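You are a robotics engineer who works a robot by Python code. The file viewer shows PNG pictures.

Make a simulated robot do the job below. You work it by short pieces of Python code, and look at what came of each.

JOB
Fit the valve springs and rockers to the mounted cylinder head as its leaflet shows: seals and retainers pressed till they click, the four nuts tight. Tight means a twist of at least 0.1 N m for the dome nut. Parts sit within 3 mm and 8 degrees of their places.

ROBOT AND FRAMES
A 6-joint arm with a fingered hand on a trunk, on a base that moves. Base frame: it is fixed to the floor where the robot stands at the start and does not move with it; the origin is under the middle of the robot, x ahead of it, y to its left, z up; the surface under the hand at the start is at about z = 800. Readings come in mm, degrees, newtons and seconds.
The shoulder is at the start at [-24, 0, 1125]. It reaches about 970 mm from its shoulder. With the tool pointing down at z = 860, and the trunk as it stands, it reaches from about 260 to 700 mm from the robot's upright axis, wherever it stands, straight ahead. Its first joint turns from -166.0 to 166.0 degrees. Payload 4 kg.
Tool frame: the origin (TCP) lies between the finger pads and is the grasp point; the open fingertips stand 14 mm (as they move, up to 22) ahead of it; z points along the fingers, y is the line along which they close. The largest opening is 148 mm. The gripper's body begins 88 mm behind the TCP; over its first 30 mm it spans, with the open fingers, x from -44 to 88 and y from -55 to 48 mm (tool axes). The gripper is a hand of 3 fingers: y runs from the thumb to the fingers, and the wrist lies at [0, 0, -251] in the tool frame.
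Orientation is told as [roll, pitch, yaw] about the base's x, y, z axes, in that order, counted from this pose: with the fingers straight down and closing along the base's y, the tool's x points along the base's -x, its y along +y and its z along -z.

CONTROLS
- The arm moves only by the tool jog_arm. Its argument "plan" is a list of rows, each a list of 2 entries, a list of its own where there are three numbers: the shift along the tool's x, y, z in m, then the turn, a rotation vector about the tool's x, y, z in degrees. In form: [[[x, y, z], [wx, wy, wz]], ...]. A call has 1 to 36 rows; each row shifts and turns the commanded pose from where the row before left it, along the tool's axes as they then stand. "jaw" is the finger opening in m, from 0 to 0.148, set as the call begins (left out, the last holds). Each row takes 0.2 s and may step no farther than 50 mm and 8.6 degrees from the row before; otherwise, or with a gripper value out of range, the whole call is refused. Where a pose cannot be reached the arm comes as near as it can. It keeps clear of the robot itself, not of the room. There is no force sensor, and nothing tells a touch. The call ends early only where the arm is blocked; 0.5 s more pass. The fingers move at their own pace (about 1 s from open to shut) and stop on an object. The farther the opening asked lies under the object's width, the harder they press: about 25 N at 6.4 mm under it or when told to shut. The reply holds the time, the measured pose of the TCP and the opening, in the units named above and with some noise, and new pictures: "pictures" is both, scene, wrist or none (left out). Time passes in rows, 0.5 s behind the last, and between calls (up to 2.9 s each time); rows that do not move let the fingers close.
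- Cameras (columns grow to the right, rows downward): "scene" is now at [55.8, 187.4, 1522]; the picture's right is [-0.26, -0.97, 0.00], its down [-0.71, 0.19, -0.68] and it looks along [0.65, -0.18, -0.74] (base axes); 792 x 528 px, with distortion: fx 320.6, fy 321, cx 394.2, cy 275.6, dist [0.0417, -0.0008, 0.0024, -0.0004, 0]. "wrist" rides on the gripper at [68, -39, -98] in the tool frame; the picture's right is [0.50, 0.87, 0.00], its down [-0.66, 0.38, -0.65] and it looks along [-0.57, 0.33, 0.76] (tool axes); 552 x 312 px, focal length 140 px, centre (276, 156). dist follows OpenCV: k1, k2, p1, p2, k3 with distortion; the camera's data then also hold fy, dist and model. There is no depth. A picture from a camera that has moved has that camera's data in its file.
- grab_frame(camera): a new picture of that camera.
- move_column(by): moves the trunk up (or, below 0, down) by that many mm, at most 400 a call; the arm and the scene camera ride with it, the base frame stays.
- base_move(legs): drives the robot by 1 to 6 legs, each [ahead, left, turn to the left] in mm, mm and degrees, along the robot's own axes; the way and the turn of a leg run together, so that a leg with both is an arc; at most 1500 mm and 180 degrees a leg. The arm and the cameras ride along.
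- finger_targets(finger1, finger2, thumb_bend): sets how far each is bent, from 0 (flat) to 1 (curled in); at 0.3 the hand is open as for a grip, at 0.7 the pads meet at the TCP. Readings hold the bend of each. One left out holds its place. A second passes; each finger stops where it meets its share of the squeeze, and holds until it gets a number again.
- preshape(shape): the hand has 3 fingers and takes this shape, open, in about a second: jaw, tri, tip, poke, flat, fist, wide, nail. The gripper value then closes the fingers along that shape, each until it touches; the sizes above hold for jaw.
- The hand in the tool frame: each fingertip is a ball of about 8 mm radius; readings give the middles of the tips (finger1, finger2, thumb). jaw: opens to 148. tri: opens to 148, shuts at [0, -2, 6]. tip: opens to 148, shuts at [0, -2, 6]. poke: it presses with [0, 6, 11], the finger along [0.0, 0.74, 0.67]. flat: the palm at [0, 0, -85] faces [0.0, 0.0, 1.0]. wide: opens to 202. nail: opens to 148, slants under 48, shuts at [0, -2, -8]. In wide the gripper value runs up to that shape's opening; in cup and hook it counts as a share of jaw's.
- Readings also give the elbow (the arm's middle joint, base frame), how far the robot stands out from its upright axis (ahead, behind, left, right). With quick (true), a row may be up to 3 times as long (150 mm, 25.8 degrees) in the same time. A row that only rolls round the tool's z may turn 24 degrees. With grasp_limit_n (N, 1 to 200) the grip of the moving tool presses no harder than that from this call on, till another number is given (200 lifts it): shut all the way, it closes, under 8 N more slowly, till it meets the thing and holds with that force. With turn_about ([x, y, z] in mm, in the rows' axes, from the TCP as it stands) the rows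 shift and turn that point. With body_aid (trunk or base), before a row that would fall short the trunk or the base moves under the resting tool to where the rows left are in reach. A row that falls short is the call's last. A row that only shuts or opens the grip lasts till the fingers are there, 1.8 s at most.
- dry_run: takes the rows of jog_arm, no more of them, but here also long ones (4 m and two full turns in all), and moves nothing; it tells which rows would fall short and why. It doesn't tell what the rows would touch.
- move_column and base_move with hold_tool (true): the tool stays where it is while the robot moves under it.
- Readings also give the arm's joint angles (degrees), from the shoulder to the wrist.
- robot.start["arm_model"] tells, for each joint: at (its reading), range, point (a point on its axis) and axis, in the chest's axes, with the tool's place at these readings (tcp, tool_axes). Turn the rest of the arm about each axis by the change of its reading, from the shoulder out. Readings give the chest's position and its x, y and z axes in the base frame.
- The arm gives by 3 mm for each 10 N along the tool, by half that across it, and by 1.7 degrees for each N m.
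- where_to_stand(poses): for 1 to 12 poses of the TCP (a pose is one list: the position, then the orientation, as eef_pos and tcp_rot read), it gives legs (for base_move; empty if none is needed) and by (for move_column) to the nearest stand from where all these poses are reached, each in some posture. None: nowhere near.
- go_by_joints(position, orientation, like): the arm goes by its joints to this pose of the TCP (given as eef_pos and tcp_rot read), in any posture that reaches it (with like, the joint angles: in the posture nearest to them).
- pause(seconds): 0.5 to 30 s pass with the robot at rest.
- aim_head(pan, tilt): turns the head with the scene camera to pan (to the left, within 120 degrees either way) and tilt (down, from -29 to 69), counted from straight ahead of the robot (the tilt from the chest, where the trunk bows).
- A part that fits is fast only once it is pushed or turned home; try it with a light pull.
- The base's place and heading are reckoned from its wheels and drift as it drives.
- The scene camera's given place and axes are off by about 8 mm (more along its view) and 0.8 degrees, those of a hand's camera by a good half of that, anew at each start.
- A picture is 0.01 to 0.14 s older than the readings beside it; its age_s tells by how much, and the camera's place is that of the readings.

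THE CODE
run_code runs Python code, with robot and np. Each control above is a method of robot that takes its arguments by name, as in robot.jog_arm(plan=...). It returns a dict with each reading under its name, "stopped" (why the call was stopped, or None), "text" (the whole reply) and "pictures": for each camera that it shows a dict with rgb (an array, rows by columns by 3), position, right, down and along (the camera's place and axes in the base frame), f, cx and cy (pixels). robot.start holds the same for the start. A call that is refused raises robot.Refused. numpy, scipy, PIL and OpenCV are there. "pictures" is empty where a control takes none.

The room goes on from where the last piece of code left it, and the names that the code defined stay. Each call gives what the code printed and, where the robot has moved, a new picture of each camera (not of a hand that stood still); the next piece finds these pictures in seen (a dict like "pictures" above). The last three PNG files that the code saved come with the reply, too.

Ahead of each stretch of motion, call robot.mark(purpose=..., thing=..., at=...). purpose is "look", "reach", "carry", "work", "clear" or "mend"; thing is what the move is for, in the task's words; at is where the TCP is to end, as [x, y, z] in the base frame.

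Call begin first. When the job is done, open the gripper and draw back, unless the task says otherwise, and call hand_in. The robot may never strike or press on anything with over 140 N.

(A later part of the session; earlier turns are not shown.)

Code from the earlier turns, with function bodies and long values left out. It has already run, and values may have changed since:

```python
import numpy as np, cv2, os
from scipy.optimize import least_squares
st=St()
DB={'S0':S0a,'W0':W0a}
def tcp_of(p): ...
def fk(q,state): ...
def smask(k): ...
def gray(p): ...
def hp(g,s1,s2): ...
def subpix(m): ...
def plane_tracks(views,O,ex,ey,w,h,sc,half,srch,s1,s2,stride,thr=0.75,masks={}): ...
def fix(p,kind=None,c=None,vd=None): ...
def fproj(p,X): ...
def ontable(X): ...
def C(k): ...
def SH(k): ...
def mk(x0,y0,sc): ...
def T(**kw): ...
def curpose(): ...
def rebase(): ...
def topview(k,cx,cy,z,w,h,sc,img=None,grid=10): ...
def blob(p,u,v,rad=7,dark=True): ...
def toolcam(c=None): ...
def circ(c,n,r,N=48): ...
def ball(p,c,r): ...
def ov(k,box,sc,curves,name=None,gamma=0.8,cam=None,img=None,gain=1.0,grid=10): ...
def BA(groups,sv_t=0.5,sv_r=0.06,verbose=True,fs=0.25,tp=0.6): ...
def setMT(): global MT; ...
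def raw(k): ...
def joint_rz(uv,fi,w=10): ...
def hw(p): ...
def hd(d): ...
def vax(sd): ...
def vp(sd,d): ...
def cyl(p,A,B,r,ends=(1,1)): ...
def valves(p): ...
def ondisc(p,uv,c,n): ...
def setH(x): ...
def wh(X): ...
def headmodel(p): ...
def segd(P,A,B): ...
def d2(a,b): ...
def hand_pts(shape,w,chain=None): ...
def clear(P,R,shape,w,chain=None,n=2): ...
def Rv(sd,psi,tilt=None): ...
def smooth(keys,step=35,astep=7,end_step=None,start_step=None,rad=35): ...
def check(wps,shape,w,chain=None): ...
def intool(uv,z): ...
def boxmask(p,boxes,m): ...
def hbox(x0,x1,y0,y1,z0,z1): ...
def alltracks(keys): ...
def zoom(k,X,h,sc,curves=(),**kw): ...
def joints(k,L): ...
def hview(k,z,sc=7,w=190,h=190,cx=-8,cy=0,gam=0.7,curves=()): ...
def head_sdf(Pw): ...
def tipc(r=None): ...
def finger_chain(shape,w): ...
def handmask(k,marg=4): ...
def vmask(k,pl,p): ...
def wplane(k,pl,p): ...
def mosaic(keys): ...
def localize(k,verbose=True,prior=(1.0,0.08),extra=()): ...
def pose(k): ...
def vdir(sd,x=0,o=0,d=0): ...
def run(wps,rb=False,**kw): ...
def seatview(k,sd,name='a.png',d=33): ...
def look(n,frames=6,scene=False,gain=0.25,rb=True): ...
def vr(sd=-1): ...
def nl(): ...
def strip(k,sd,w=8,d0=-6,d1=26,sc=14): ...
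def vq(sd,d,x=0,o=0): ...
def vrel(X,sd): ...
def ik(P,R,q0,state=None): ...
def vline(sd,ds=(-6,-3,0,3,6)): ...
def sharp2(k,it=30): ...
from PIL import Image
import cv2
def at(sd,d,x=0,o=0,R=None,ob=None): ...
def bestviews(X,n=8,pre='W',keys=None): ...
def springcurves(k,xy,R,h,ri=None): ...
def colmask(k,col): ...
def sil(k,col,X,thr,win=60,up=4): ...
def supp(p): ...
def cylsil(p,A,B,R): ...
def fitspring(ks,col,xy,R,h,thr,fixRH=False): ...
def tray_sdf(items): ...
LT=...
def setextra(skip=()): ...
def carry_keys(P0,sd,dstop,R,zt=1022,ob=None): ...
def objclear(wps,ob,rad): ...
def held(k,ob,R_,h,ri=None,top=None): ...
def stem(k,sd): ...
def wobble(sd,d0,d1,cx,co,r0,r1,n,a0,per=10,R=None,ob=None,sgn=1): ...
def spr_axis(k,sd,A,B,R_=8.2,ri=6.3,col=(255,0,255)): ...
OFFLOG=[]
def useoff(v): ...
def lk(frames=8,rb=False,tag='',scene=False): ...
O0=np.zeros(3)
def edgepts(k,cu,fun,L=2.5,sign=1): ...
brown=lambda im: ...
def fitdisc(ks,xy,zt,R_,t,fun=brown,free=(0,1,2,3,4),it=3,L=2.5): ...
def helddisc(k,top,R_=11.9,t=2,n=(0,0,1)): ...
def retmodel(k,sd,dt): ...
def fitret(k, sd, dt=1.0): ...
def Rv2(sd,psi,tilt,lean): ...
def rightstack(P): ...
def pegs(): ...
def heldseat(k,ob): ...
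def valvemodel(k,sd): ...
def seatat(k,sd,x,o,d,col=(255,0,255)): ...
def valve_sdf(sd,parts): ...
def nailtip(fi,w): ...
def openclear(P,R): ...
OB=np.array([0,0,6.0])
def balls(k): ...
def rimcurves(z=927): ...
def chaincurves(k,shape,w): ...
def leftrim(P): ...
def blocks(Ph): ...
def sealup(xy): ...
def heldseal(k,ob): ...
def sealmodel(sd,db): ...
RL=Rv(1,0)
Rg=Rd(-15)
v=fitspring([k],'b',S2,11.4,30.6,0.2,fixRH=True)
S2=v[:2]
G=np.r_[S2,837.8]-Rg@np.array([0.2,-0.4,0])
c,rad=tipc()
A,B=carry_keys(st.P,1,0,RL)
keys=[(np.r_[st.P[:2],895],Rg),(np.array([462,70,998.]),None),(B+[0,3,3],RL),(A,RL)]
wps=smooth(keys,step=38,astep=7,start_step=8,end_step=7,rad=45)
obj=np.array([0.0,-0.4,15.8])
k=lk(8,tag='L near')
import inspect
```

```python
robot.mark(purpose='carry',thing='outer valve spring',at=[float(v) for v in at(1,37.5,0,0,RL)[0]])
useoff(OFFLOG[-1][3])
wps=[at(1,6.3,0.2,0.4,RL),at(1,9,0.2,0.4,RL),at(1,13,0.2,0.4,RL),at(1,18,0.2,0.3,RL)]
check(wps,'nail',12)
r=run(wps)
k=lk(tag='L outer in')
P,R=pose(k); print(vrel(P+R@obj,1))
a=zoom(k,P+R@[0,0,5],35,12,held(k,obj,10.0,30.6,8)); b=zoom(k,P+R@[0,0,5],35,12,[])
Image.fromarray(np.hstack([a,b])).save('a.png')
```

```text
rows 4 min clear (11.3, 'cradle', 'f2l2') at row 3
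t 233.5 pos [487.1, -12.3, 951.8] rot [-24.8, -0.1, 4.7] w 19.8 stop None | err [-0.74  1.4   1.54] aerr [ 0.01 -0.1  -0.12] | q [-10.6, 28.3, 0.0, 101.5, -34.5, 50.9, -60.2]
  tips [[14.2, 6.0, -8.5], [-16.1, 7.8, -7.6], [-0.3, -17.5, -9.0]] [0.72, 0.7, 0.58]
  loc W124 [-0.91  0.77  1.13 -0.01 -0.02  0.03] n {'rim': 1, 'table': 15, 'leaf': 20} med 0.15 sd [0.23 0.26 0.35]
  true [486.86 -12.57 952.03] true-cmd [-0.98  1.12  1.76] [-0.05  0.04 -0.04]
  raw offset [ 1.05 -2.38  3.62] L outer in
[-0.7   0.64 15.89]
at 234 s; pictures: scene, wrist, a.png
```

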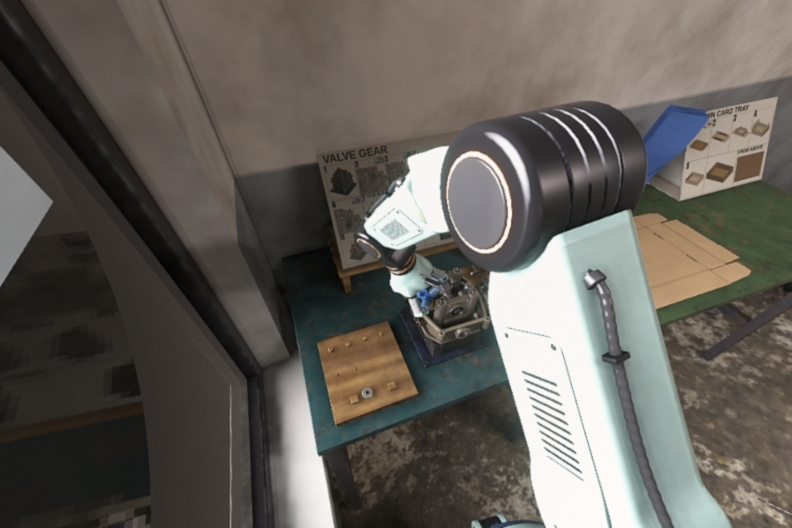

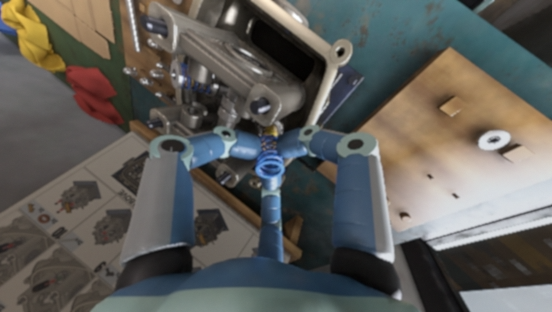

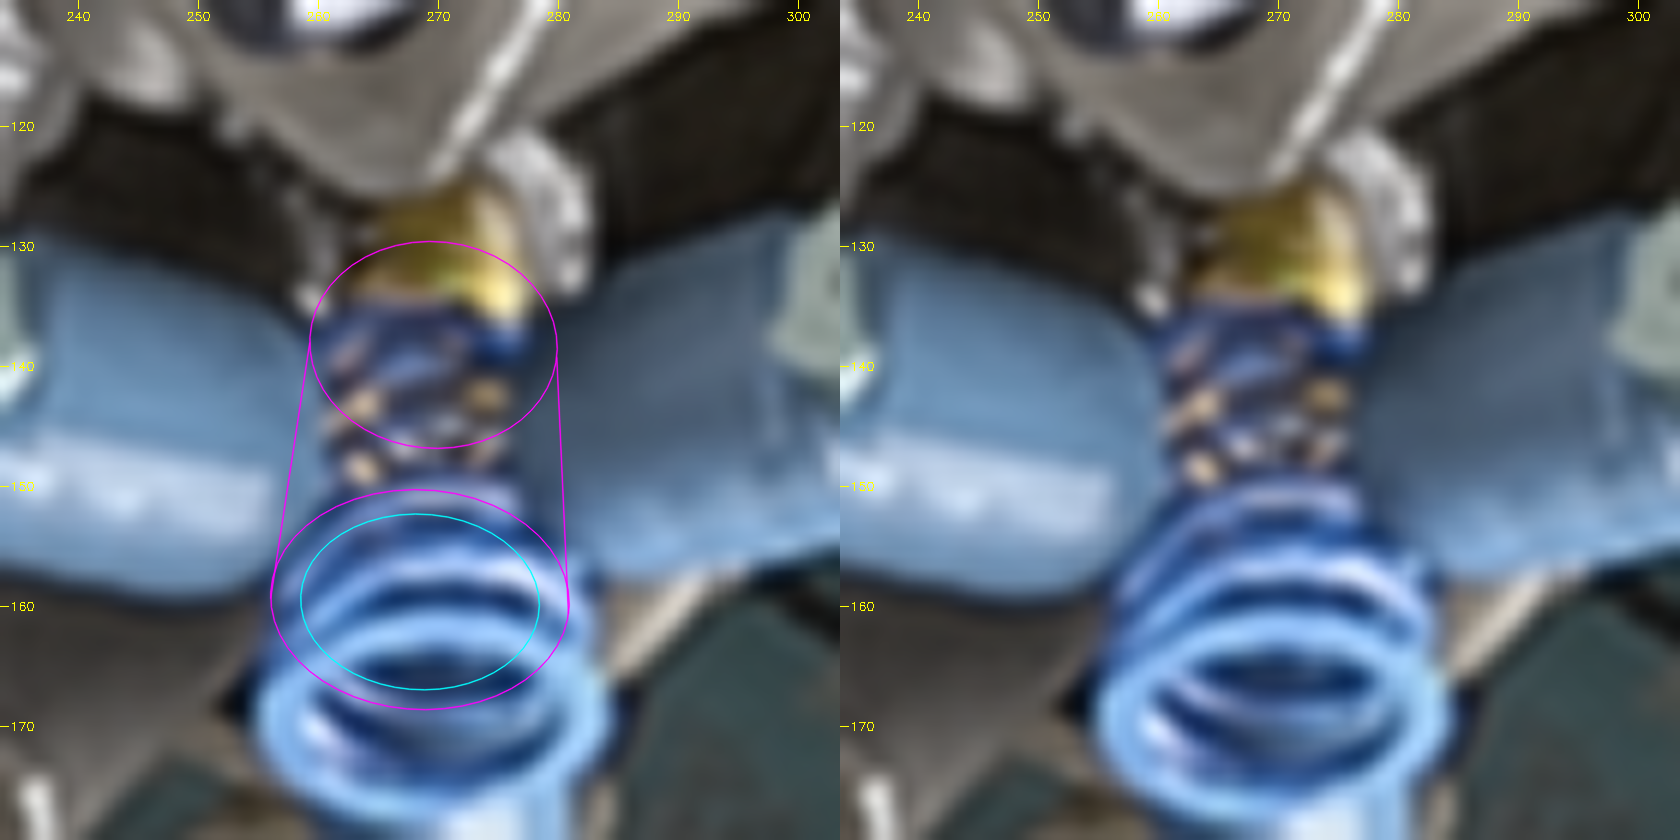

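```python
print(O0,OB,LT)
for k in ['W123','W124']:
    P,R=pose(k); print(k,P,vrel(P,1))
ims=[]
for k in ['W123','W124']:
    ims.append(ov(k,(240,105,300,185),12,[],gamma=0.7))
Image.fromarray(np.hstack(ims)).save('a.png')
print([ (l[0],l[1]) for l in OFFLOG])
```

```text
[0. 0. 0.] [0. 0. 6.] {'ret2': (360.7, 167, 12.1, 829.5), 'p1': (500.3, 141.5, 4.5, 830), 'p2': (504, 99, 4.5, 830), 'p3': (495, 229, 6, 830), 'p4': (496, 186, 6, 830), 'p5': (424, 224, 2, 832), 'p6': (428, 180, 2, 832)}
W123 [487.44  -6.87 960.94] [  0.38   2.42 -10.35]
W124 [486.86 -12.57 952.03] [-0.68  1.05  0.09]
[('W63', 'R retreat'), ('W64', 'tray approach'), ('W65', 'tray down'), ('W66', 'R approach'), ('W67', 'R near'), ('W68', 'R near'), ('W69', 'R down'), ('W70', 'R retreat'), ('W71', 'tray approach'), ('W72', 'tray down'), ('W73', ''), ('W74', 'R approach'), ('W75', 'R near'), ('W76', 'R near'), ('W77', 'R press'), ('W78', 'R up'), ('W79', 'R press'), ('W80', 'R press'), ('W81', 'R near'), ('W82', 'R up'), ('W83', 'tray approach'), ('W84', 'tray down'), ('W85', 'L approach'), ('W86', 'L near'), ('W87', 'L down'), ('W88', 'L down'), ('W89', 'L down'), ('W90', 'L down'), ('W91', 'L retreat'), ('W92', 'L near'), ('W93', 'L down'), ('W94', 'L down'), ('W95', 'L down'), ('W96', 'L up'), ('W97', 'L down'), ('W98', 'L down'), ('W99', 'L down'), ('W100', 'L retreat'), ('W101', 'L near'), ('W102', 'L press'), ('W103', 'L press'), ('W104', 'L retreat'), ('W105', 'tray approach'), ('W106', 'tray down'), ('W107', ''), ('W108', 'L approach'), ('W109', 'L near'), ('W110', 'L near'), ('W111', 'L press'), ('W112', 'L press'), ('W113', 'L up'), ('W114', 'tray approach'), ('W115', 'tray down'), ('W116', 'L approach'), ('W117', 'L near'), ('W118', 'L down'), ('W119', 'L down'), ('W120', 'L retreat'), ('W121',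 'tray approach'), ('W122', 'L approach'), ('W123', 'L near'), ('W124', 'L outer in')]
at 234 s; pictures: a.png
```

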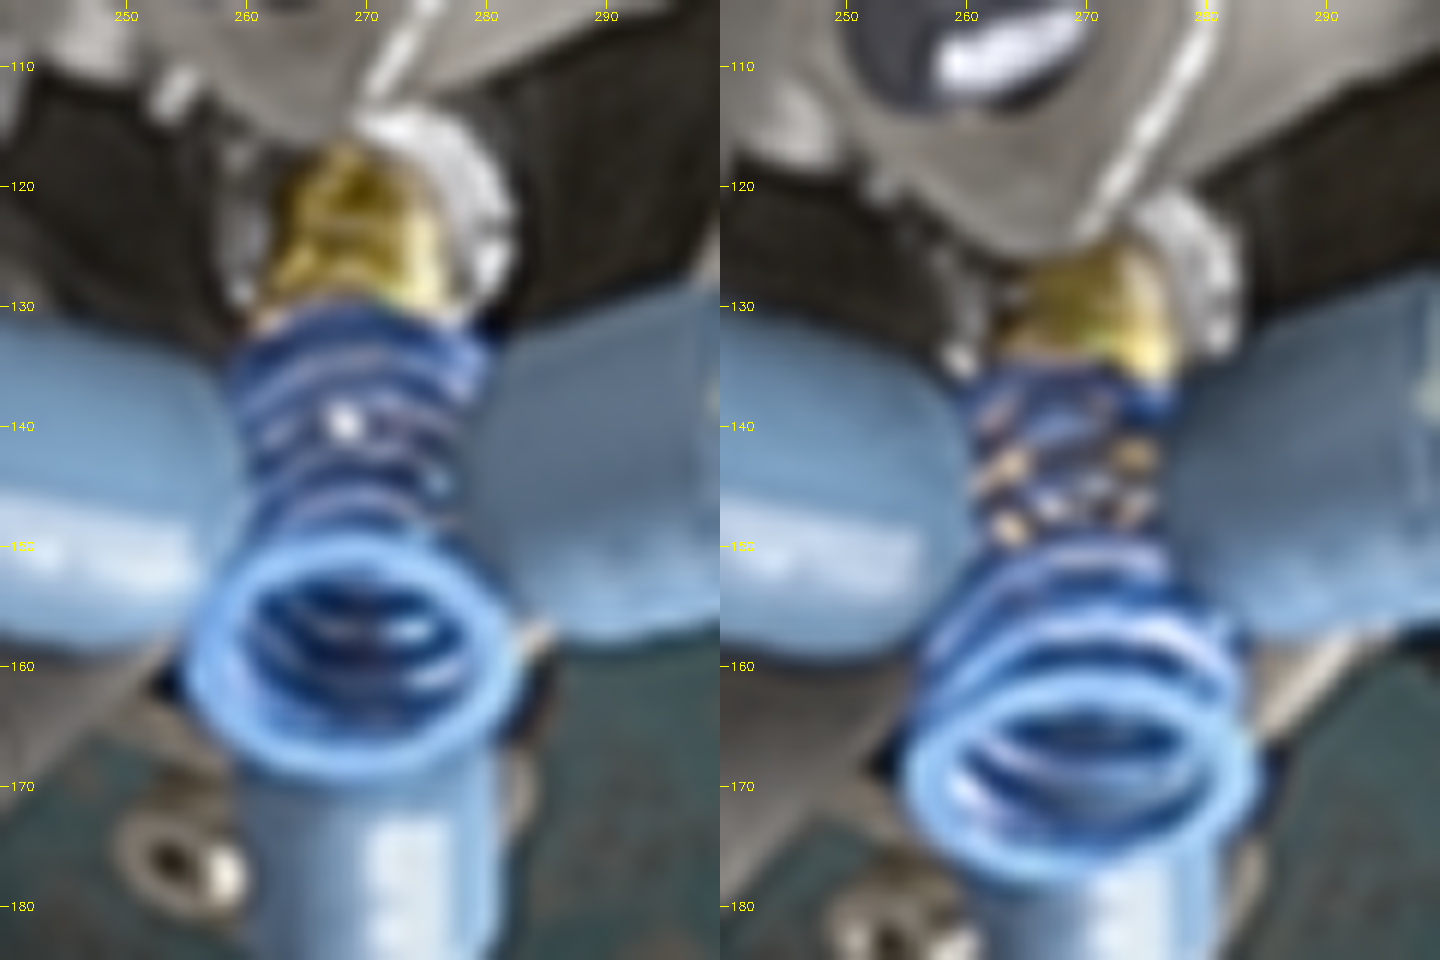

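```python
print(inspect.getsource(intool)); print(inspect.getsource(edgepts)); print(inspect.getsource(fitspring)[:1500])
ims=[]
for k,ob,top in [('W123',[0,-0.4,15.8],[0,0,-14.8]),('W124',[0,-0.4,8.3],[0,0.3,-22.6])]:
    cu=held(k,ob,11.2,30.6,8.6,top=top)+spr_axis(k,1,(0.2,0.2,35.3),(0.2,0.6,8.3),col=(0,255,0))[:-1]
    ims.append(ov(k,(240,105,300,185),12,cu,gamma=0.7))
Image.fromarray(np.hstack(ims)).save('a.png')
```

```text
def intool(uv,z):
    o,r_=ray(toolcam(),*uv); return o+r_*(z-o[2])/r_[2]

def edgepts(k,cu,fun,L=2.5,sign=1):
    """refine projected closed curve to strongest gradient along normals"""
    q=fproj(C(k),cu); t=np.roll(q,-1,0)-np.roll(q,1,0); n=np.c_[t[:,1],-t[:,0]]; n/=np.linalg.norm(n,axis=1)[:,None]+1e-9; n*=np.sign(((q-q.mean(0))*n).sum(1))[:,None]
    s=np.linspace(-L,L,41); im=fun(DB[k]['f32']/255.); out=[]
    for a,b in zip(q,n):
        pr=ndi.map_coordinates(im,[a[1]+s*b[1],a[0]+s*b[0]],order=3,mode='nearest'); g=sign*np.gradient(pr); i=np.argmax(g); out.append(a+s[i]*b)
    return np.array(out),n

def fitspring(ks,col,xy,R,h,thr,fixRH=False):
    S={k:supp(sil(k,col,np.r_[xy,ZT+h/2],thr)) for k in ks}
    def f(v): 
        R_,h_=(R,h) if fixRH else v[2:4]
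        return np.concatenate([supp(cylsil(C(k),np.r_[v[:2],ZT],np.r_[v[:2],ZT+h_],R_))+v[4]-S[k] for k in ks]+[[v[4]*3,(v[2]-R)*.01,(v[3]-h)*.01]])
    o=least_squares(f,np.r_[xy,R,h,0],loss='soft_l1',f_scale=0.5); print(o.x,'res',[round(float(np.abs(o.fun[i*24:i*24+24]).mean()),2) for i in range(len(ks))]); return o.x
at 234 s; pictures: a.png
```

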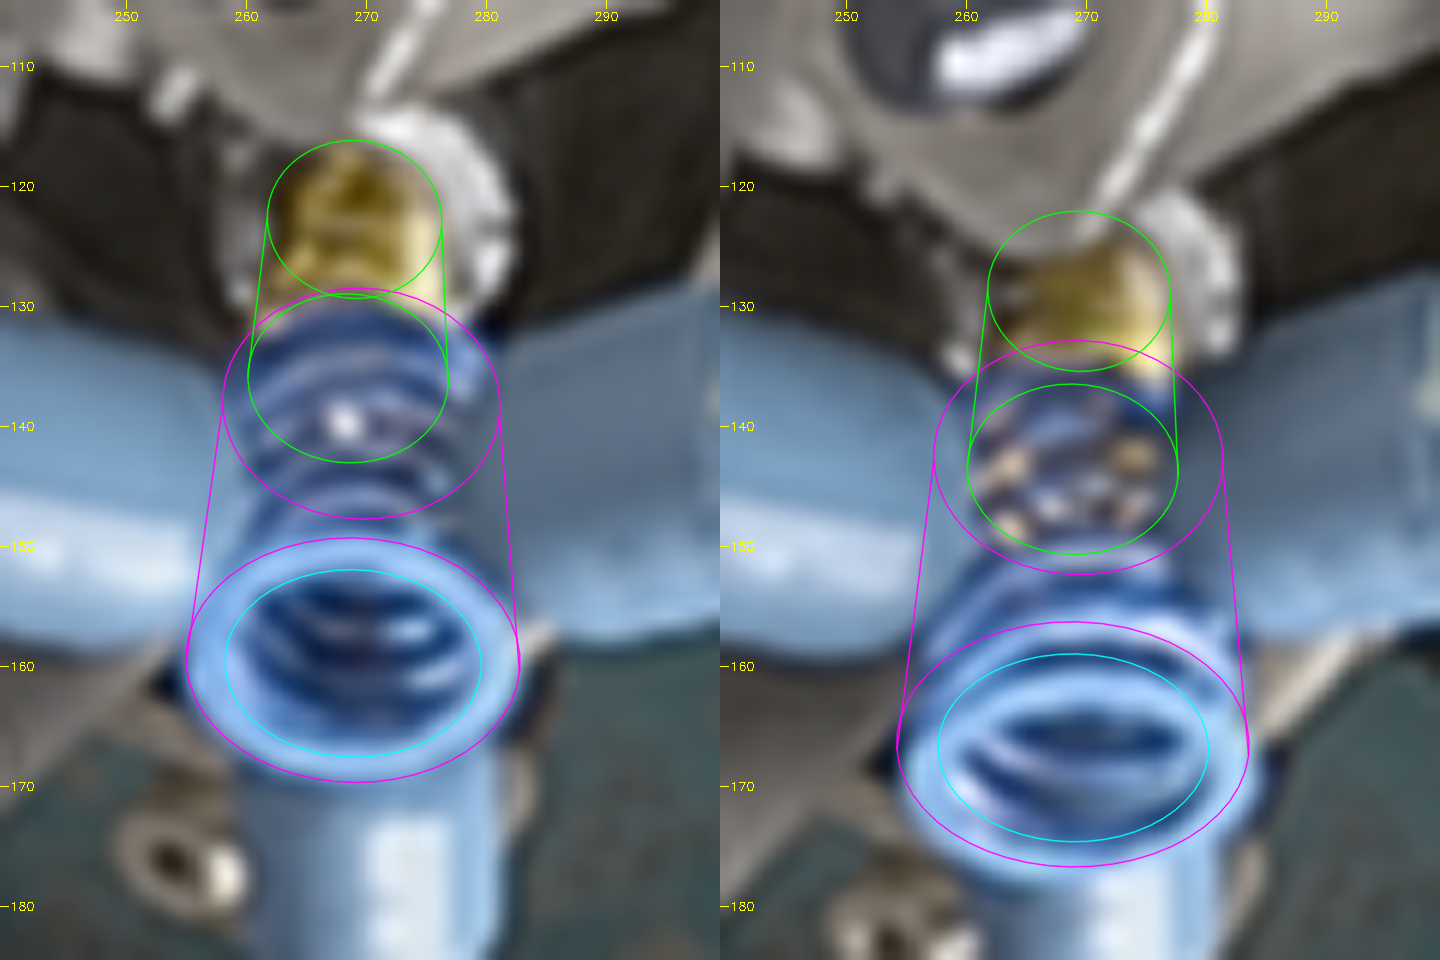

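```python
def fitring(pts,R_,x0,cam=None):
    cam=cam or toolcam(); pts=np.array(pts,float)
    def f(v):
        n=np.array([v[3],v[4],1.]); n/=np.linalg.norm(n)
        q=fproj(cam,circ(v[:3],n,R_,360)); return np.array([np.min(np.linalg.norm(q-p,axis=1)) for p in pts])
    o=least_squares(f,x0,diff_step=1e-3,x_scale=[1,1,1,.05,.05]); print(o.x,o.fun.round(2)); return o.x
def px(X,Y,box,sc,xoff=0): return ((X-xoff)/sc+box[0]-.5,Y/sc+box[1]-.5)
box=(240,105)
p3=[px(*p,box,12) for p in [(186,660),(215,590),(280,548),(355,535),(430,545),(495,590),(521,655),(495,725),(430,768),(355,780),(280,768),(215,725)]]
p4=[px(*p,box,12,720) for p in [(903,775),(930,725),(1000,685),(1085,670),(1170,682),(1235,720),(1262,775),(1238,828),(1170,868),(1085,882),(1000,868),(930,828)]]
v3=fitring(p3,11.2,[0.1,0.1,-14.8,0.01,0.01]); v4=fitring(p4,11.2,[0.1,0.1,-24,0.1,-0.05])
ims=[]
for k,v in [('W123',v3),('W124',v4)]:
    n=np.array([v[3],v[4],1.]); n/=np.linalg.norm(n); ob=v[:3]+30.6*n; P,R=pose(k)
    print(k,'bottom tool',ob,'valve-rel bottom',vrel(P+R@ob,1),'top',vrel(P+R@v[:3],1),'at z=-8',v[:3]+n*(-8.3-v[2])/n[2])
    cu=held(k,ob,11.2,30.6,8.6,top=v[:3])+spr_axis(k,1,(0.2,0.2,35.3),(0.2,0.6,8.3),col=(0,255,0))[:-1]
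    ims.append(ov(k,(240,105,300,185),12,cu,gamma=0.7))
Image.fromarray(np.hstack(ims)).save('a.png')
```

```text
[  0.26  -0.02 -14.78  -0.02  -0.03] [0.07 0.09 0.05 0.07 0.18 0.02 0.08 0.12 0.11 0.04 0.08 0.08]
[ -0.42   1.37 -24.48   0.1   -0.09] [0.25 0.07 0.13 0.1  0.1  0.03 0.05 0.07 0.12 0.11 0.11 0.09]
W123 bottom tool [-0.22 -1.09 15.79] valve-rel bottom [0.6  1.33 5.44] top [  0.12   2.4  -25.14] at z=-8 [ 0.16 -0.25 -8.3 ]
W124 bottom tool [ 2.59 -1.27  5.85] valve-rel bottom [-3.28 -0.22  5.94] top [ -0.23   2.44 -24.39] at z=-8 [ 1.18 -0.04 -8.3 ]
at 234 s; pictures: a.png
```

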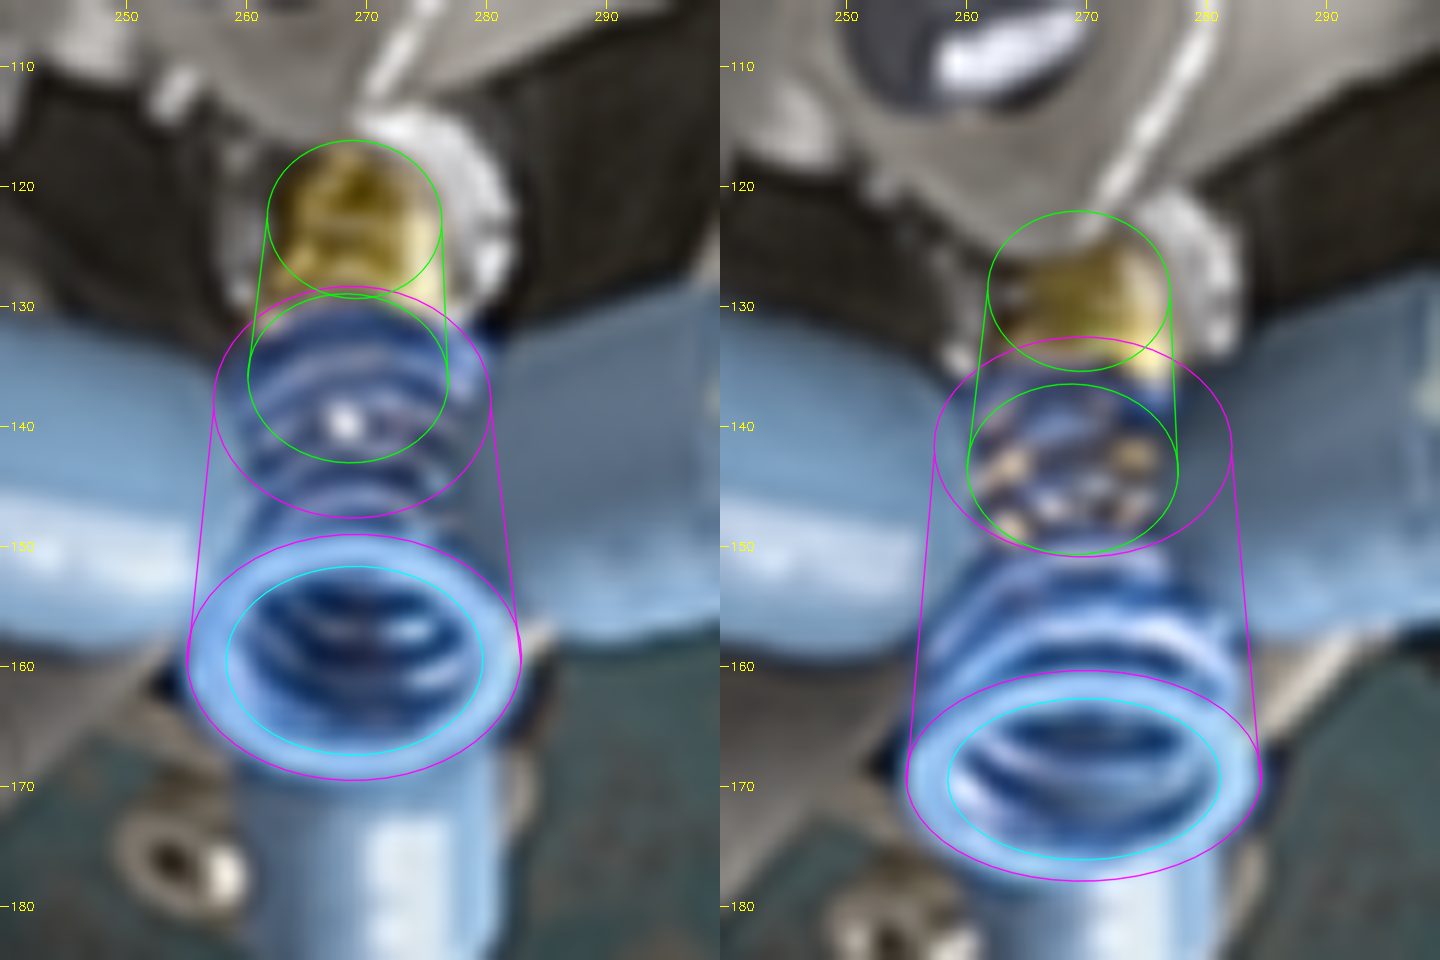

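```python
ims=[]
for k in ['W119','W120','W122','W123']:
    cu=spr_axis(k,1,(0.2,0.2,35.3),(0.2,0.6,8.3),col=(0,255,0))+stem(k,1)
    ims.append(np.vstack([zoom(k,vq(1,14),22,10,cu,gamma=0.7),zoom(k,vq(1,14),22,10,[],gamma=0.7)]))
Image.fromarray(np.hstack(ims)).save('a.png')
ims=[]
for k in ['W66','W67','W68','W69','W70']:
    P,R=pose(k); print(k,vrel(P,-1))
    ims.append(zoom(k,vq(-1,8),30,6,[],gamma=0.7))
Image.fromarray(np.hstack(ims)).save('b.png')
```

```text
W66 [  2.87   1.35 -15.57]
W67 [ 0.13 -0.71 -9.56]
W68 [-1.17  1.05 -2.91]
W69 [ 0.53 -0.89 19.99]
W70 [ -0.96   0.3  -19.06]
at 234 s; pictures: a.png, b.png
```

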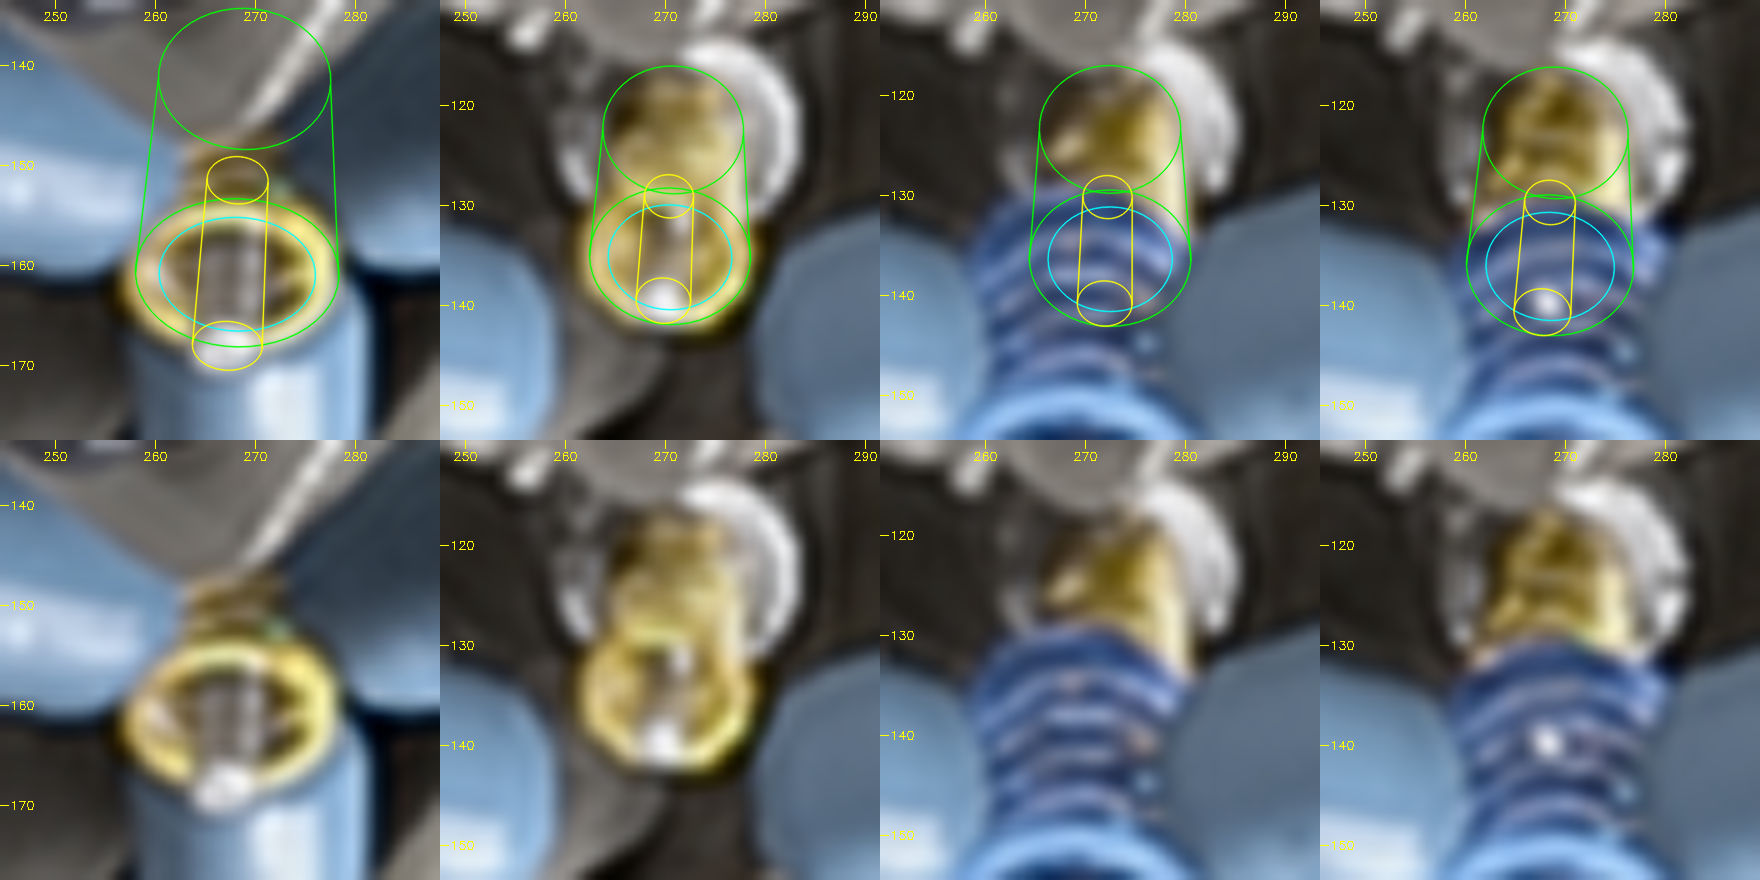

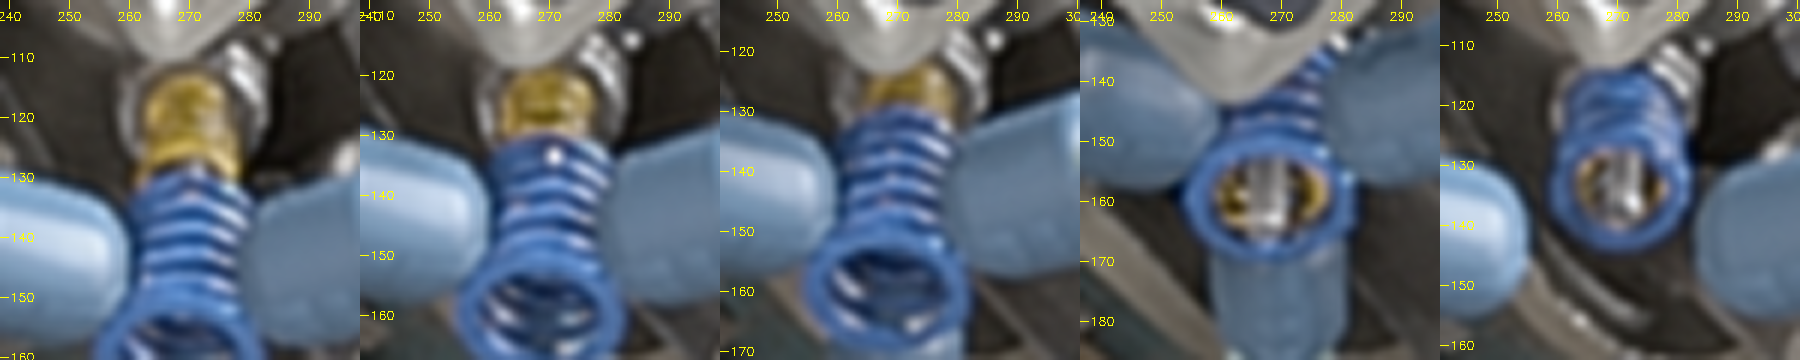

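```python
robot.mark(purpose='mend',thing='outer valve spring',at=[float(v) for v in vq(1,-3,2.5,1.8)])
print('cmd now',vrel(st.P,1))
wps=[at(1,-2.0,0.3,0.8,RL,O0),at(1,-3.2,2.5,1.6,RL,O0)]
r=run(wps)
k=lk(tag='L outer lifted')
P,R=pose(k); print('TCP',vrel(P,1))
cu=spr_axis(k,1,(0.2,0.2,35.3),(0.2,0.6,8.3),col=(0,255,0))[:-1]
Image.fromarray(np.hstack([ov(k,(240,105,300,185),12,[],gamma=0.7),ov(k,(240,105,300,185),12,cu,gamma=0.7)])).save('a.png')
```

```text
cmd now [0.2 0.7 2.2]
t 234.5 pos [491.1, -10.3, 953.3] rot [-24.8, 0.0, 4.7] w 18.9 stop None | err [ 1.23  0.13 -1.49] aerr [ 0.    0.   -0.12] | q [-10.7, 28.4, 0.0, 100.7, -34.1, 51.5, -60.6]
  tips [[14.2, 7.0, -8.1], [-16.1, 7.8, -7.6], [0.7, -17.4, -7.7]] [0.71, 0.7, 0.58]
  loc W125 [ 1.86 -0.7   1.03  0.01 -0.06 -0.  ] n {'rim': 1, 'table': 13, 'leaf': 21} med 0.14 sd [0.23 0.25 0.39]
  true [490.06 -11.09 954.62] true-cmd [ 0.19 -0.65 -0.17] [-0.03  0.13 -0.11]
  raw offset [ 2.22 -4.16  1.69] L outer lifted
TCP [ 2.64  1.06 -2.77]
at 234 s; pictures: scene, wrist, a.png
```

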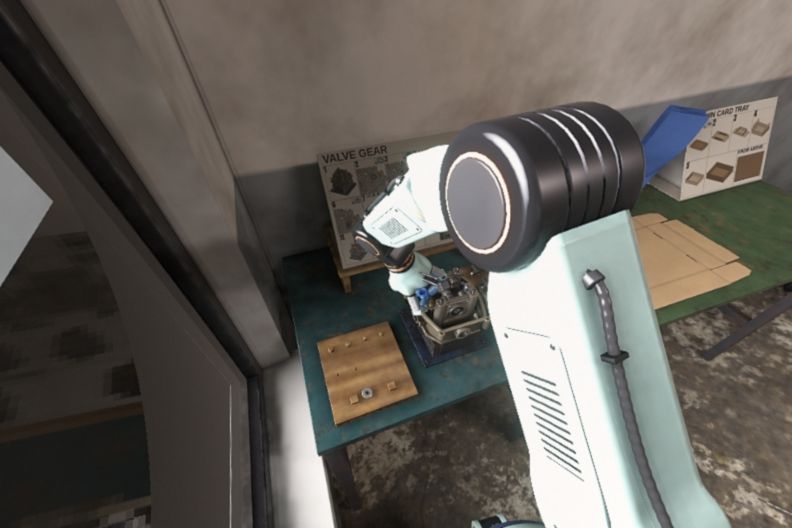

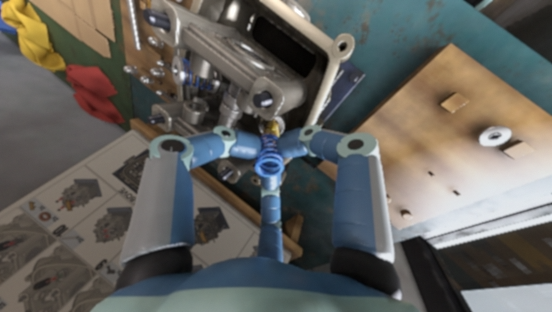

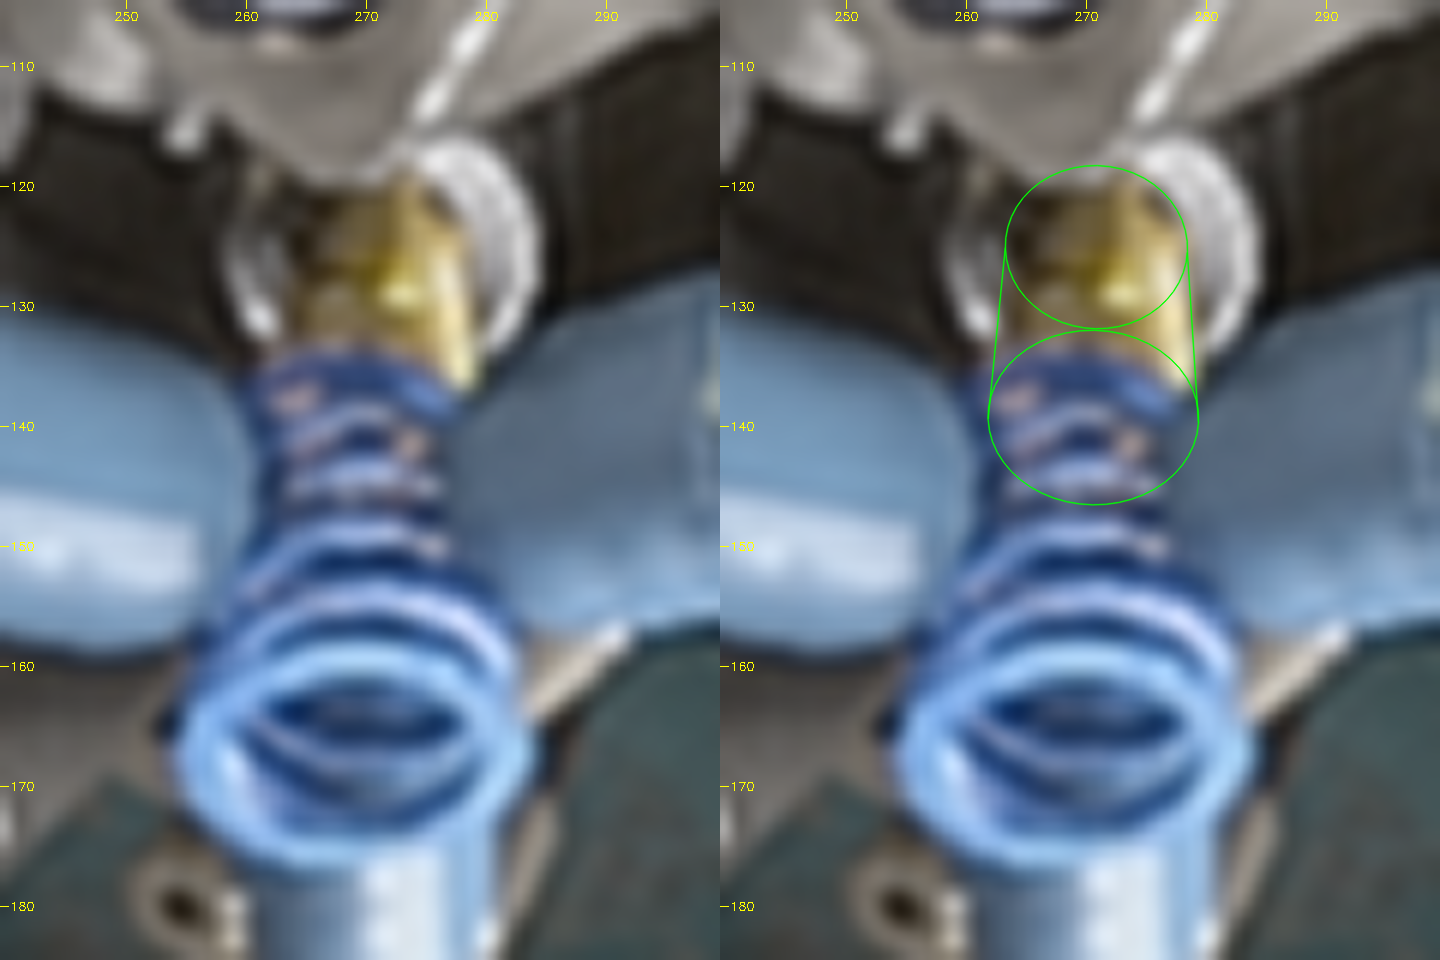

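```python
def fitsp(ptop,pbot,ctr,R_=11.2,Rb=10.2,h=30.6):
    cam=toolcam(); ptop=np.array(ptop); pbot=np.array(pbot)
    def f(v):
        n=np.array([v[3],v[4],1.]); n/=np.linalg.norm(n)
        q=fproj(cam,circ(v[:3],n,R_,720)); qb=fproj(cam,circ(v[:3]+h*n,n,Rb,720))
        c=v[:3]+n*(-8.0-v[2])/n[2]
        return np.r_[[np.min(np.linalg.norm(q-p,axis=1))/0.25 for p in ptop],[np.min(np.linalg.norm(qb-p,axis=1))/0.35 for p in pbot],(c[:2]-ctr)/0.35]
    o=least_squares(f,[0,0,-20,0.03,-0.03],diff_step=None,x_scale=[1,1,1,.05,.05],jac='3-point'); v=o.x; n=np.array([v[3],v[4],1.]); n/=np.linalg.norm(n); print(v.round(2),o.fun.round(1)); return v[:3],v[:3]+h*n
p5=[px(*p,box,12) for p in [(176,752),(205,700),(280,660),(365,645),(445,657),(512,695),(538,748),(510,808),(440,850),(350,866),(270,855),(205,815)]]
b3=[px(*p,box,12) for p in [(270,328),(350,301),(430,312)]]
b5=[px(*p,box,12) for p in [(275,362),(345,348),(420,362),(460,387)]]
for k,pt,pb,c in [('W123',p3,b3,(-0.1,-0.5)),('W125',p5,b5,(0.1,-0.4))]:
    top,ob=fitsp(pt,pb,np.array(c)); P,R=pose(k); print(k,'bottom tool',ob,'valve-rel',vrel(P+R@ob,1),vrel(P+R@top,1))
cu=held(k,ob,11.2,30.6,8.6,top=top)+spr_axis(k,1,(0.2,0.2,35.3),(0.2,0.6,8.3),col=(0,255,0))[:-1]
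ov(k,(240,105,300,185),12,cu,'a.png',gamma=0.7);
```

```text
[  0.24  -0.01 -14.76  -0.01  -0.02] [0.4 0.3 0.4 0.3 0.9 0.3 0.2 0.1 0.2 0.3 0.2 0.1 0.2 0.6 1.2 0.8 1. ]
W123 bottom tool [-0.08 -0.69 15.83] valve-rel [0.45 1.74 5.48] [  0.15   2.42 -25.11]
[ -0.48   0.88 -22.9    0.05  -0.09] [ 1.8  0.6  1.   0.4  0.   1.   1.7  0.2  0.7  0.5  0.2  0.1  0.1  0.8  0.4  0.5  0.5 -0.1]
W125 bottom tool [ 1.08 -1.82  7.54] valve-rel [ 1.53 -0.76  4.77] [  3.18   1.95 -25.66]
at 234 s; pictures: a.png
```

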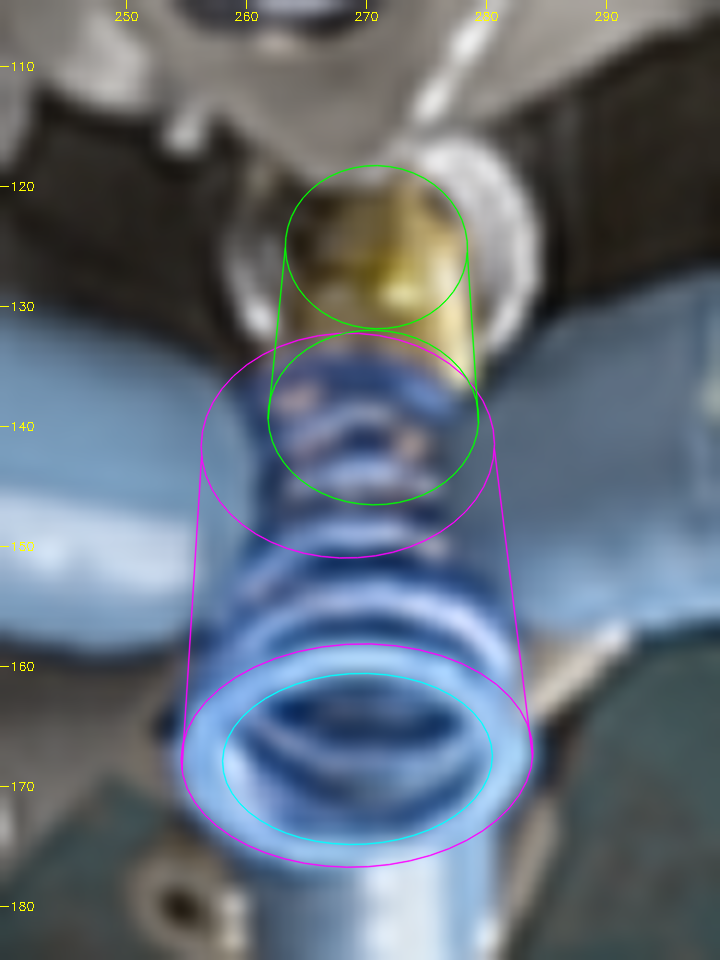

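```python
obj=np.array([1.08,-1.82,7.54]); useoff(OFFLOG[-1][3])
wps=[at(1,5.3,0.8,1.7,RL),at(1,6.2,0.8,1.7,RL)]
r=run(wps)
k=lk(tag='L outer near')
P,R=pose(k); print('TCP',vrel(P,1),'bottom',vrel(P+R@obj,1))
cu=held(k,obj,11.2,30.6,8.6,top=top)+spr_axis(k,1,(0.2,0.2,35.3),(0.2,0.6,8.3),col=(0,255,0))[:-1]
Image.fromarray(np.hstack([ov(k,(240,105,300,185),12,[],gamma=0.7),ov(k,(240,105,300,185),12,cu,gamma=0.7)])).save('a.png')
```

```text
t 235.2 pos [489.5, -8.1, 950.9] rot [-24.8, -0.1, 4.7] w 18.8 stop None | err [ 0.33  1.43 -1.4 ] aerr [ 0.01 -0.1  -0.12] | q [-10.9, 28.5, 0.0, 101.0, -34.3, 51.3, -60.1]
  tips [[14.2, 7.0, -8.1], [-16.1, 7.8, -7.6], [0.7, -17.4, -7.7]] [0.71, 0.7, 0.58]
  loc W126 [ 0.66 -0.18 -0.09 -0.01  0.03  0.1 ] n {'rim': 1, 'table': 14, 'leaf': 21} med 0.12 sd [0.23 0.26 0.39]
  true [489.05  -8.75 953.39] true-cmd [-0.12  0.77  1.1 ] [-0.04  0.14 -0.09]
  raw offset [ 2.11 -3.38  2.79] L outer near
TCP [ 1.83  3.77 -2.66] bottom [0.73 1.94 4.87]
at 235 s; pictures: scene, wrist, a.png
```

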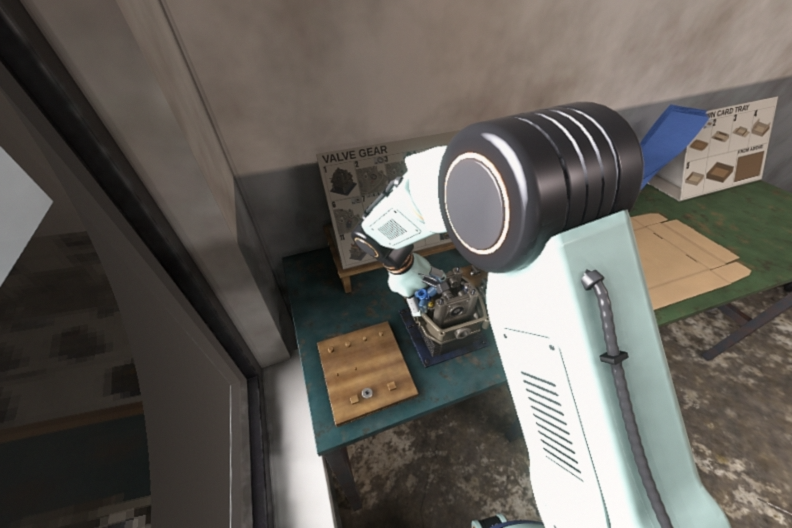

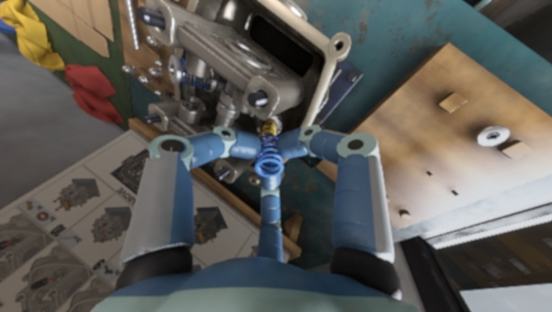

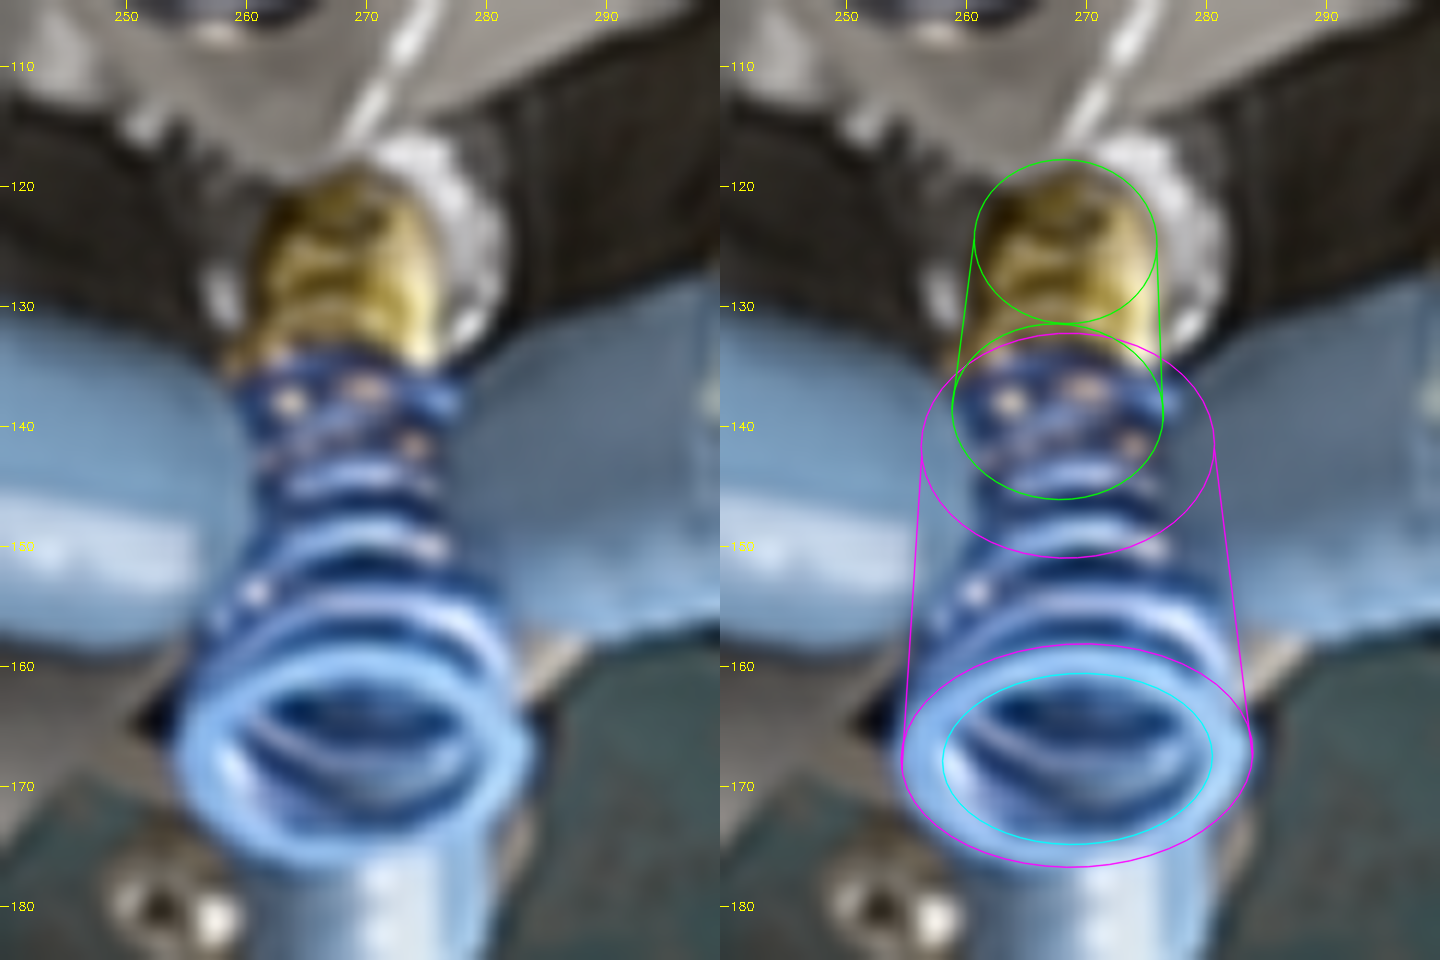

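```python
useoff(OFFLOG[-1][3])
robot.mark(purpose='carry',thing='outer valve spring',at=[float(v) for v in at(1,26,0,0,RL)[0]])
wps=[at(1,d,x,o,RL) for d,x,o in [(6.5,0.8,1.8),(7.8,0.9,1.7),(8.8,0.9,1.5),(9.8,0.7,1.0),(10.8,0.5,0.5),(12,0.2,0.0),(13.2,0.0,-0.3)]]
r=run(wps)
k=lk(tag='L outer in')
P,R=pose(k); print('TCP',vrel(P,1),'bottom',vrel(P+R@obj,1))
cu=held(k,obj,11.2,30.6,8.6,top=top)+spr_axis(k,1,(0.2,0.2,35.3),(0.2,0.6,8.3),col=(0,255,0))[:-1]
Image.fromarray(np.hstack([ov(k,(240,105,300,185),12,[],gamma=0.7),ov(k,(240,105,300,185),12,cu,gamma=0.7)])).save('a.png')
```

```text
t 237.0 pos [488.4, -13.5, 946.3] rot [-24.8, -0.1, 4.7] w 18.8 stop None | err [-0.37  0.83 -0.48] aerr [ 0.01 -0.1  -0.12] | q [-10.5, 28.9, 0.0, 101.3, -34.7, 50.5, -59.9]
  tips [[14.4, 8.0, -7.7], [-16.0, 8.0, -9.0], [-0.1, -17.0, -9.0]] [0.71, 0.71, 0.58]
  loc W127 [ 0.09  0.11 -0.39 -0.    0.01  0.07] n {'rim': 1, 'table': 15, 'leaf': 20} med 0.14 sd [0.24 0.27 0.36]
  true [488.06 -12.66 948.  ] true-cmd [-0.72  1.67  1.22] [-0.03  0.04 -0.1 ]
  raw offset [ 1.39 -1.71  4.01] L outer in
TCP [0.51 2.57 3.83] bottom [-0.59  0.75 11.36]
at 237 s; pictures: scene, wrist, a.png
```

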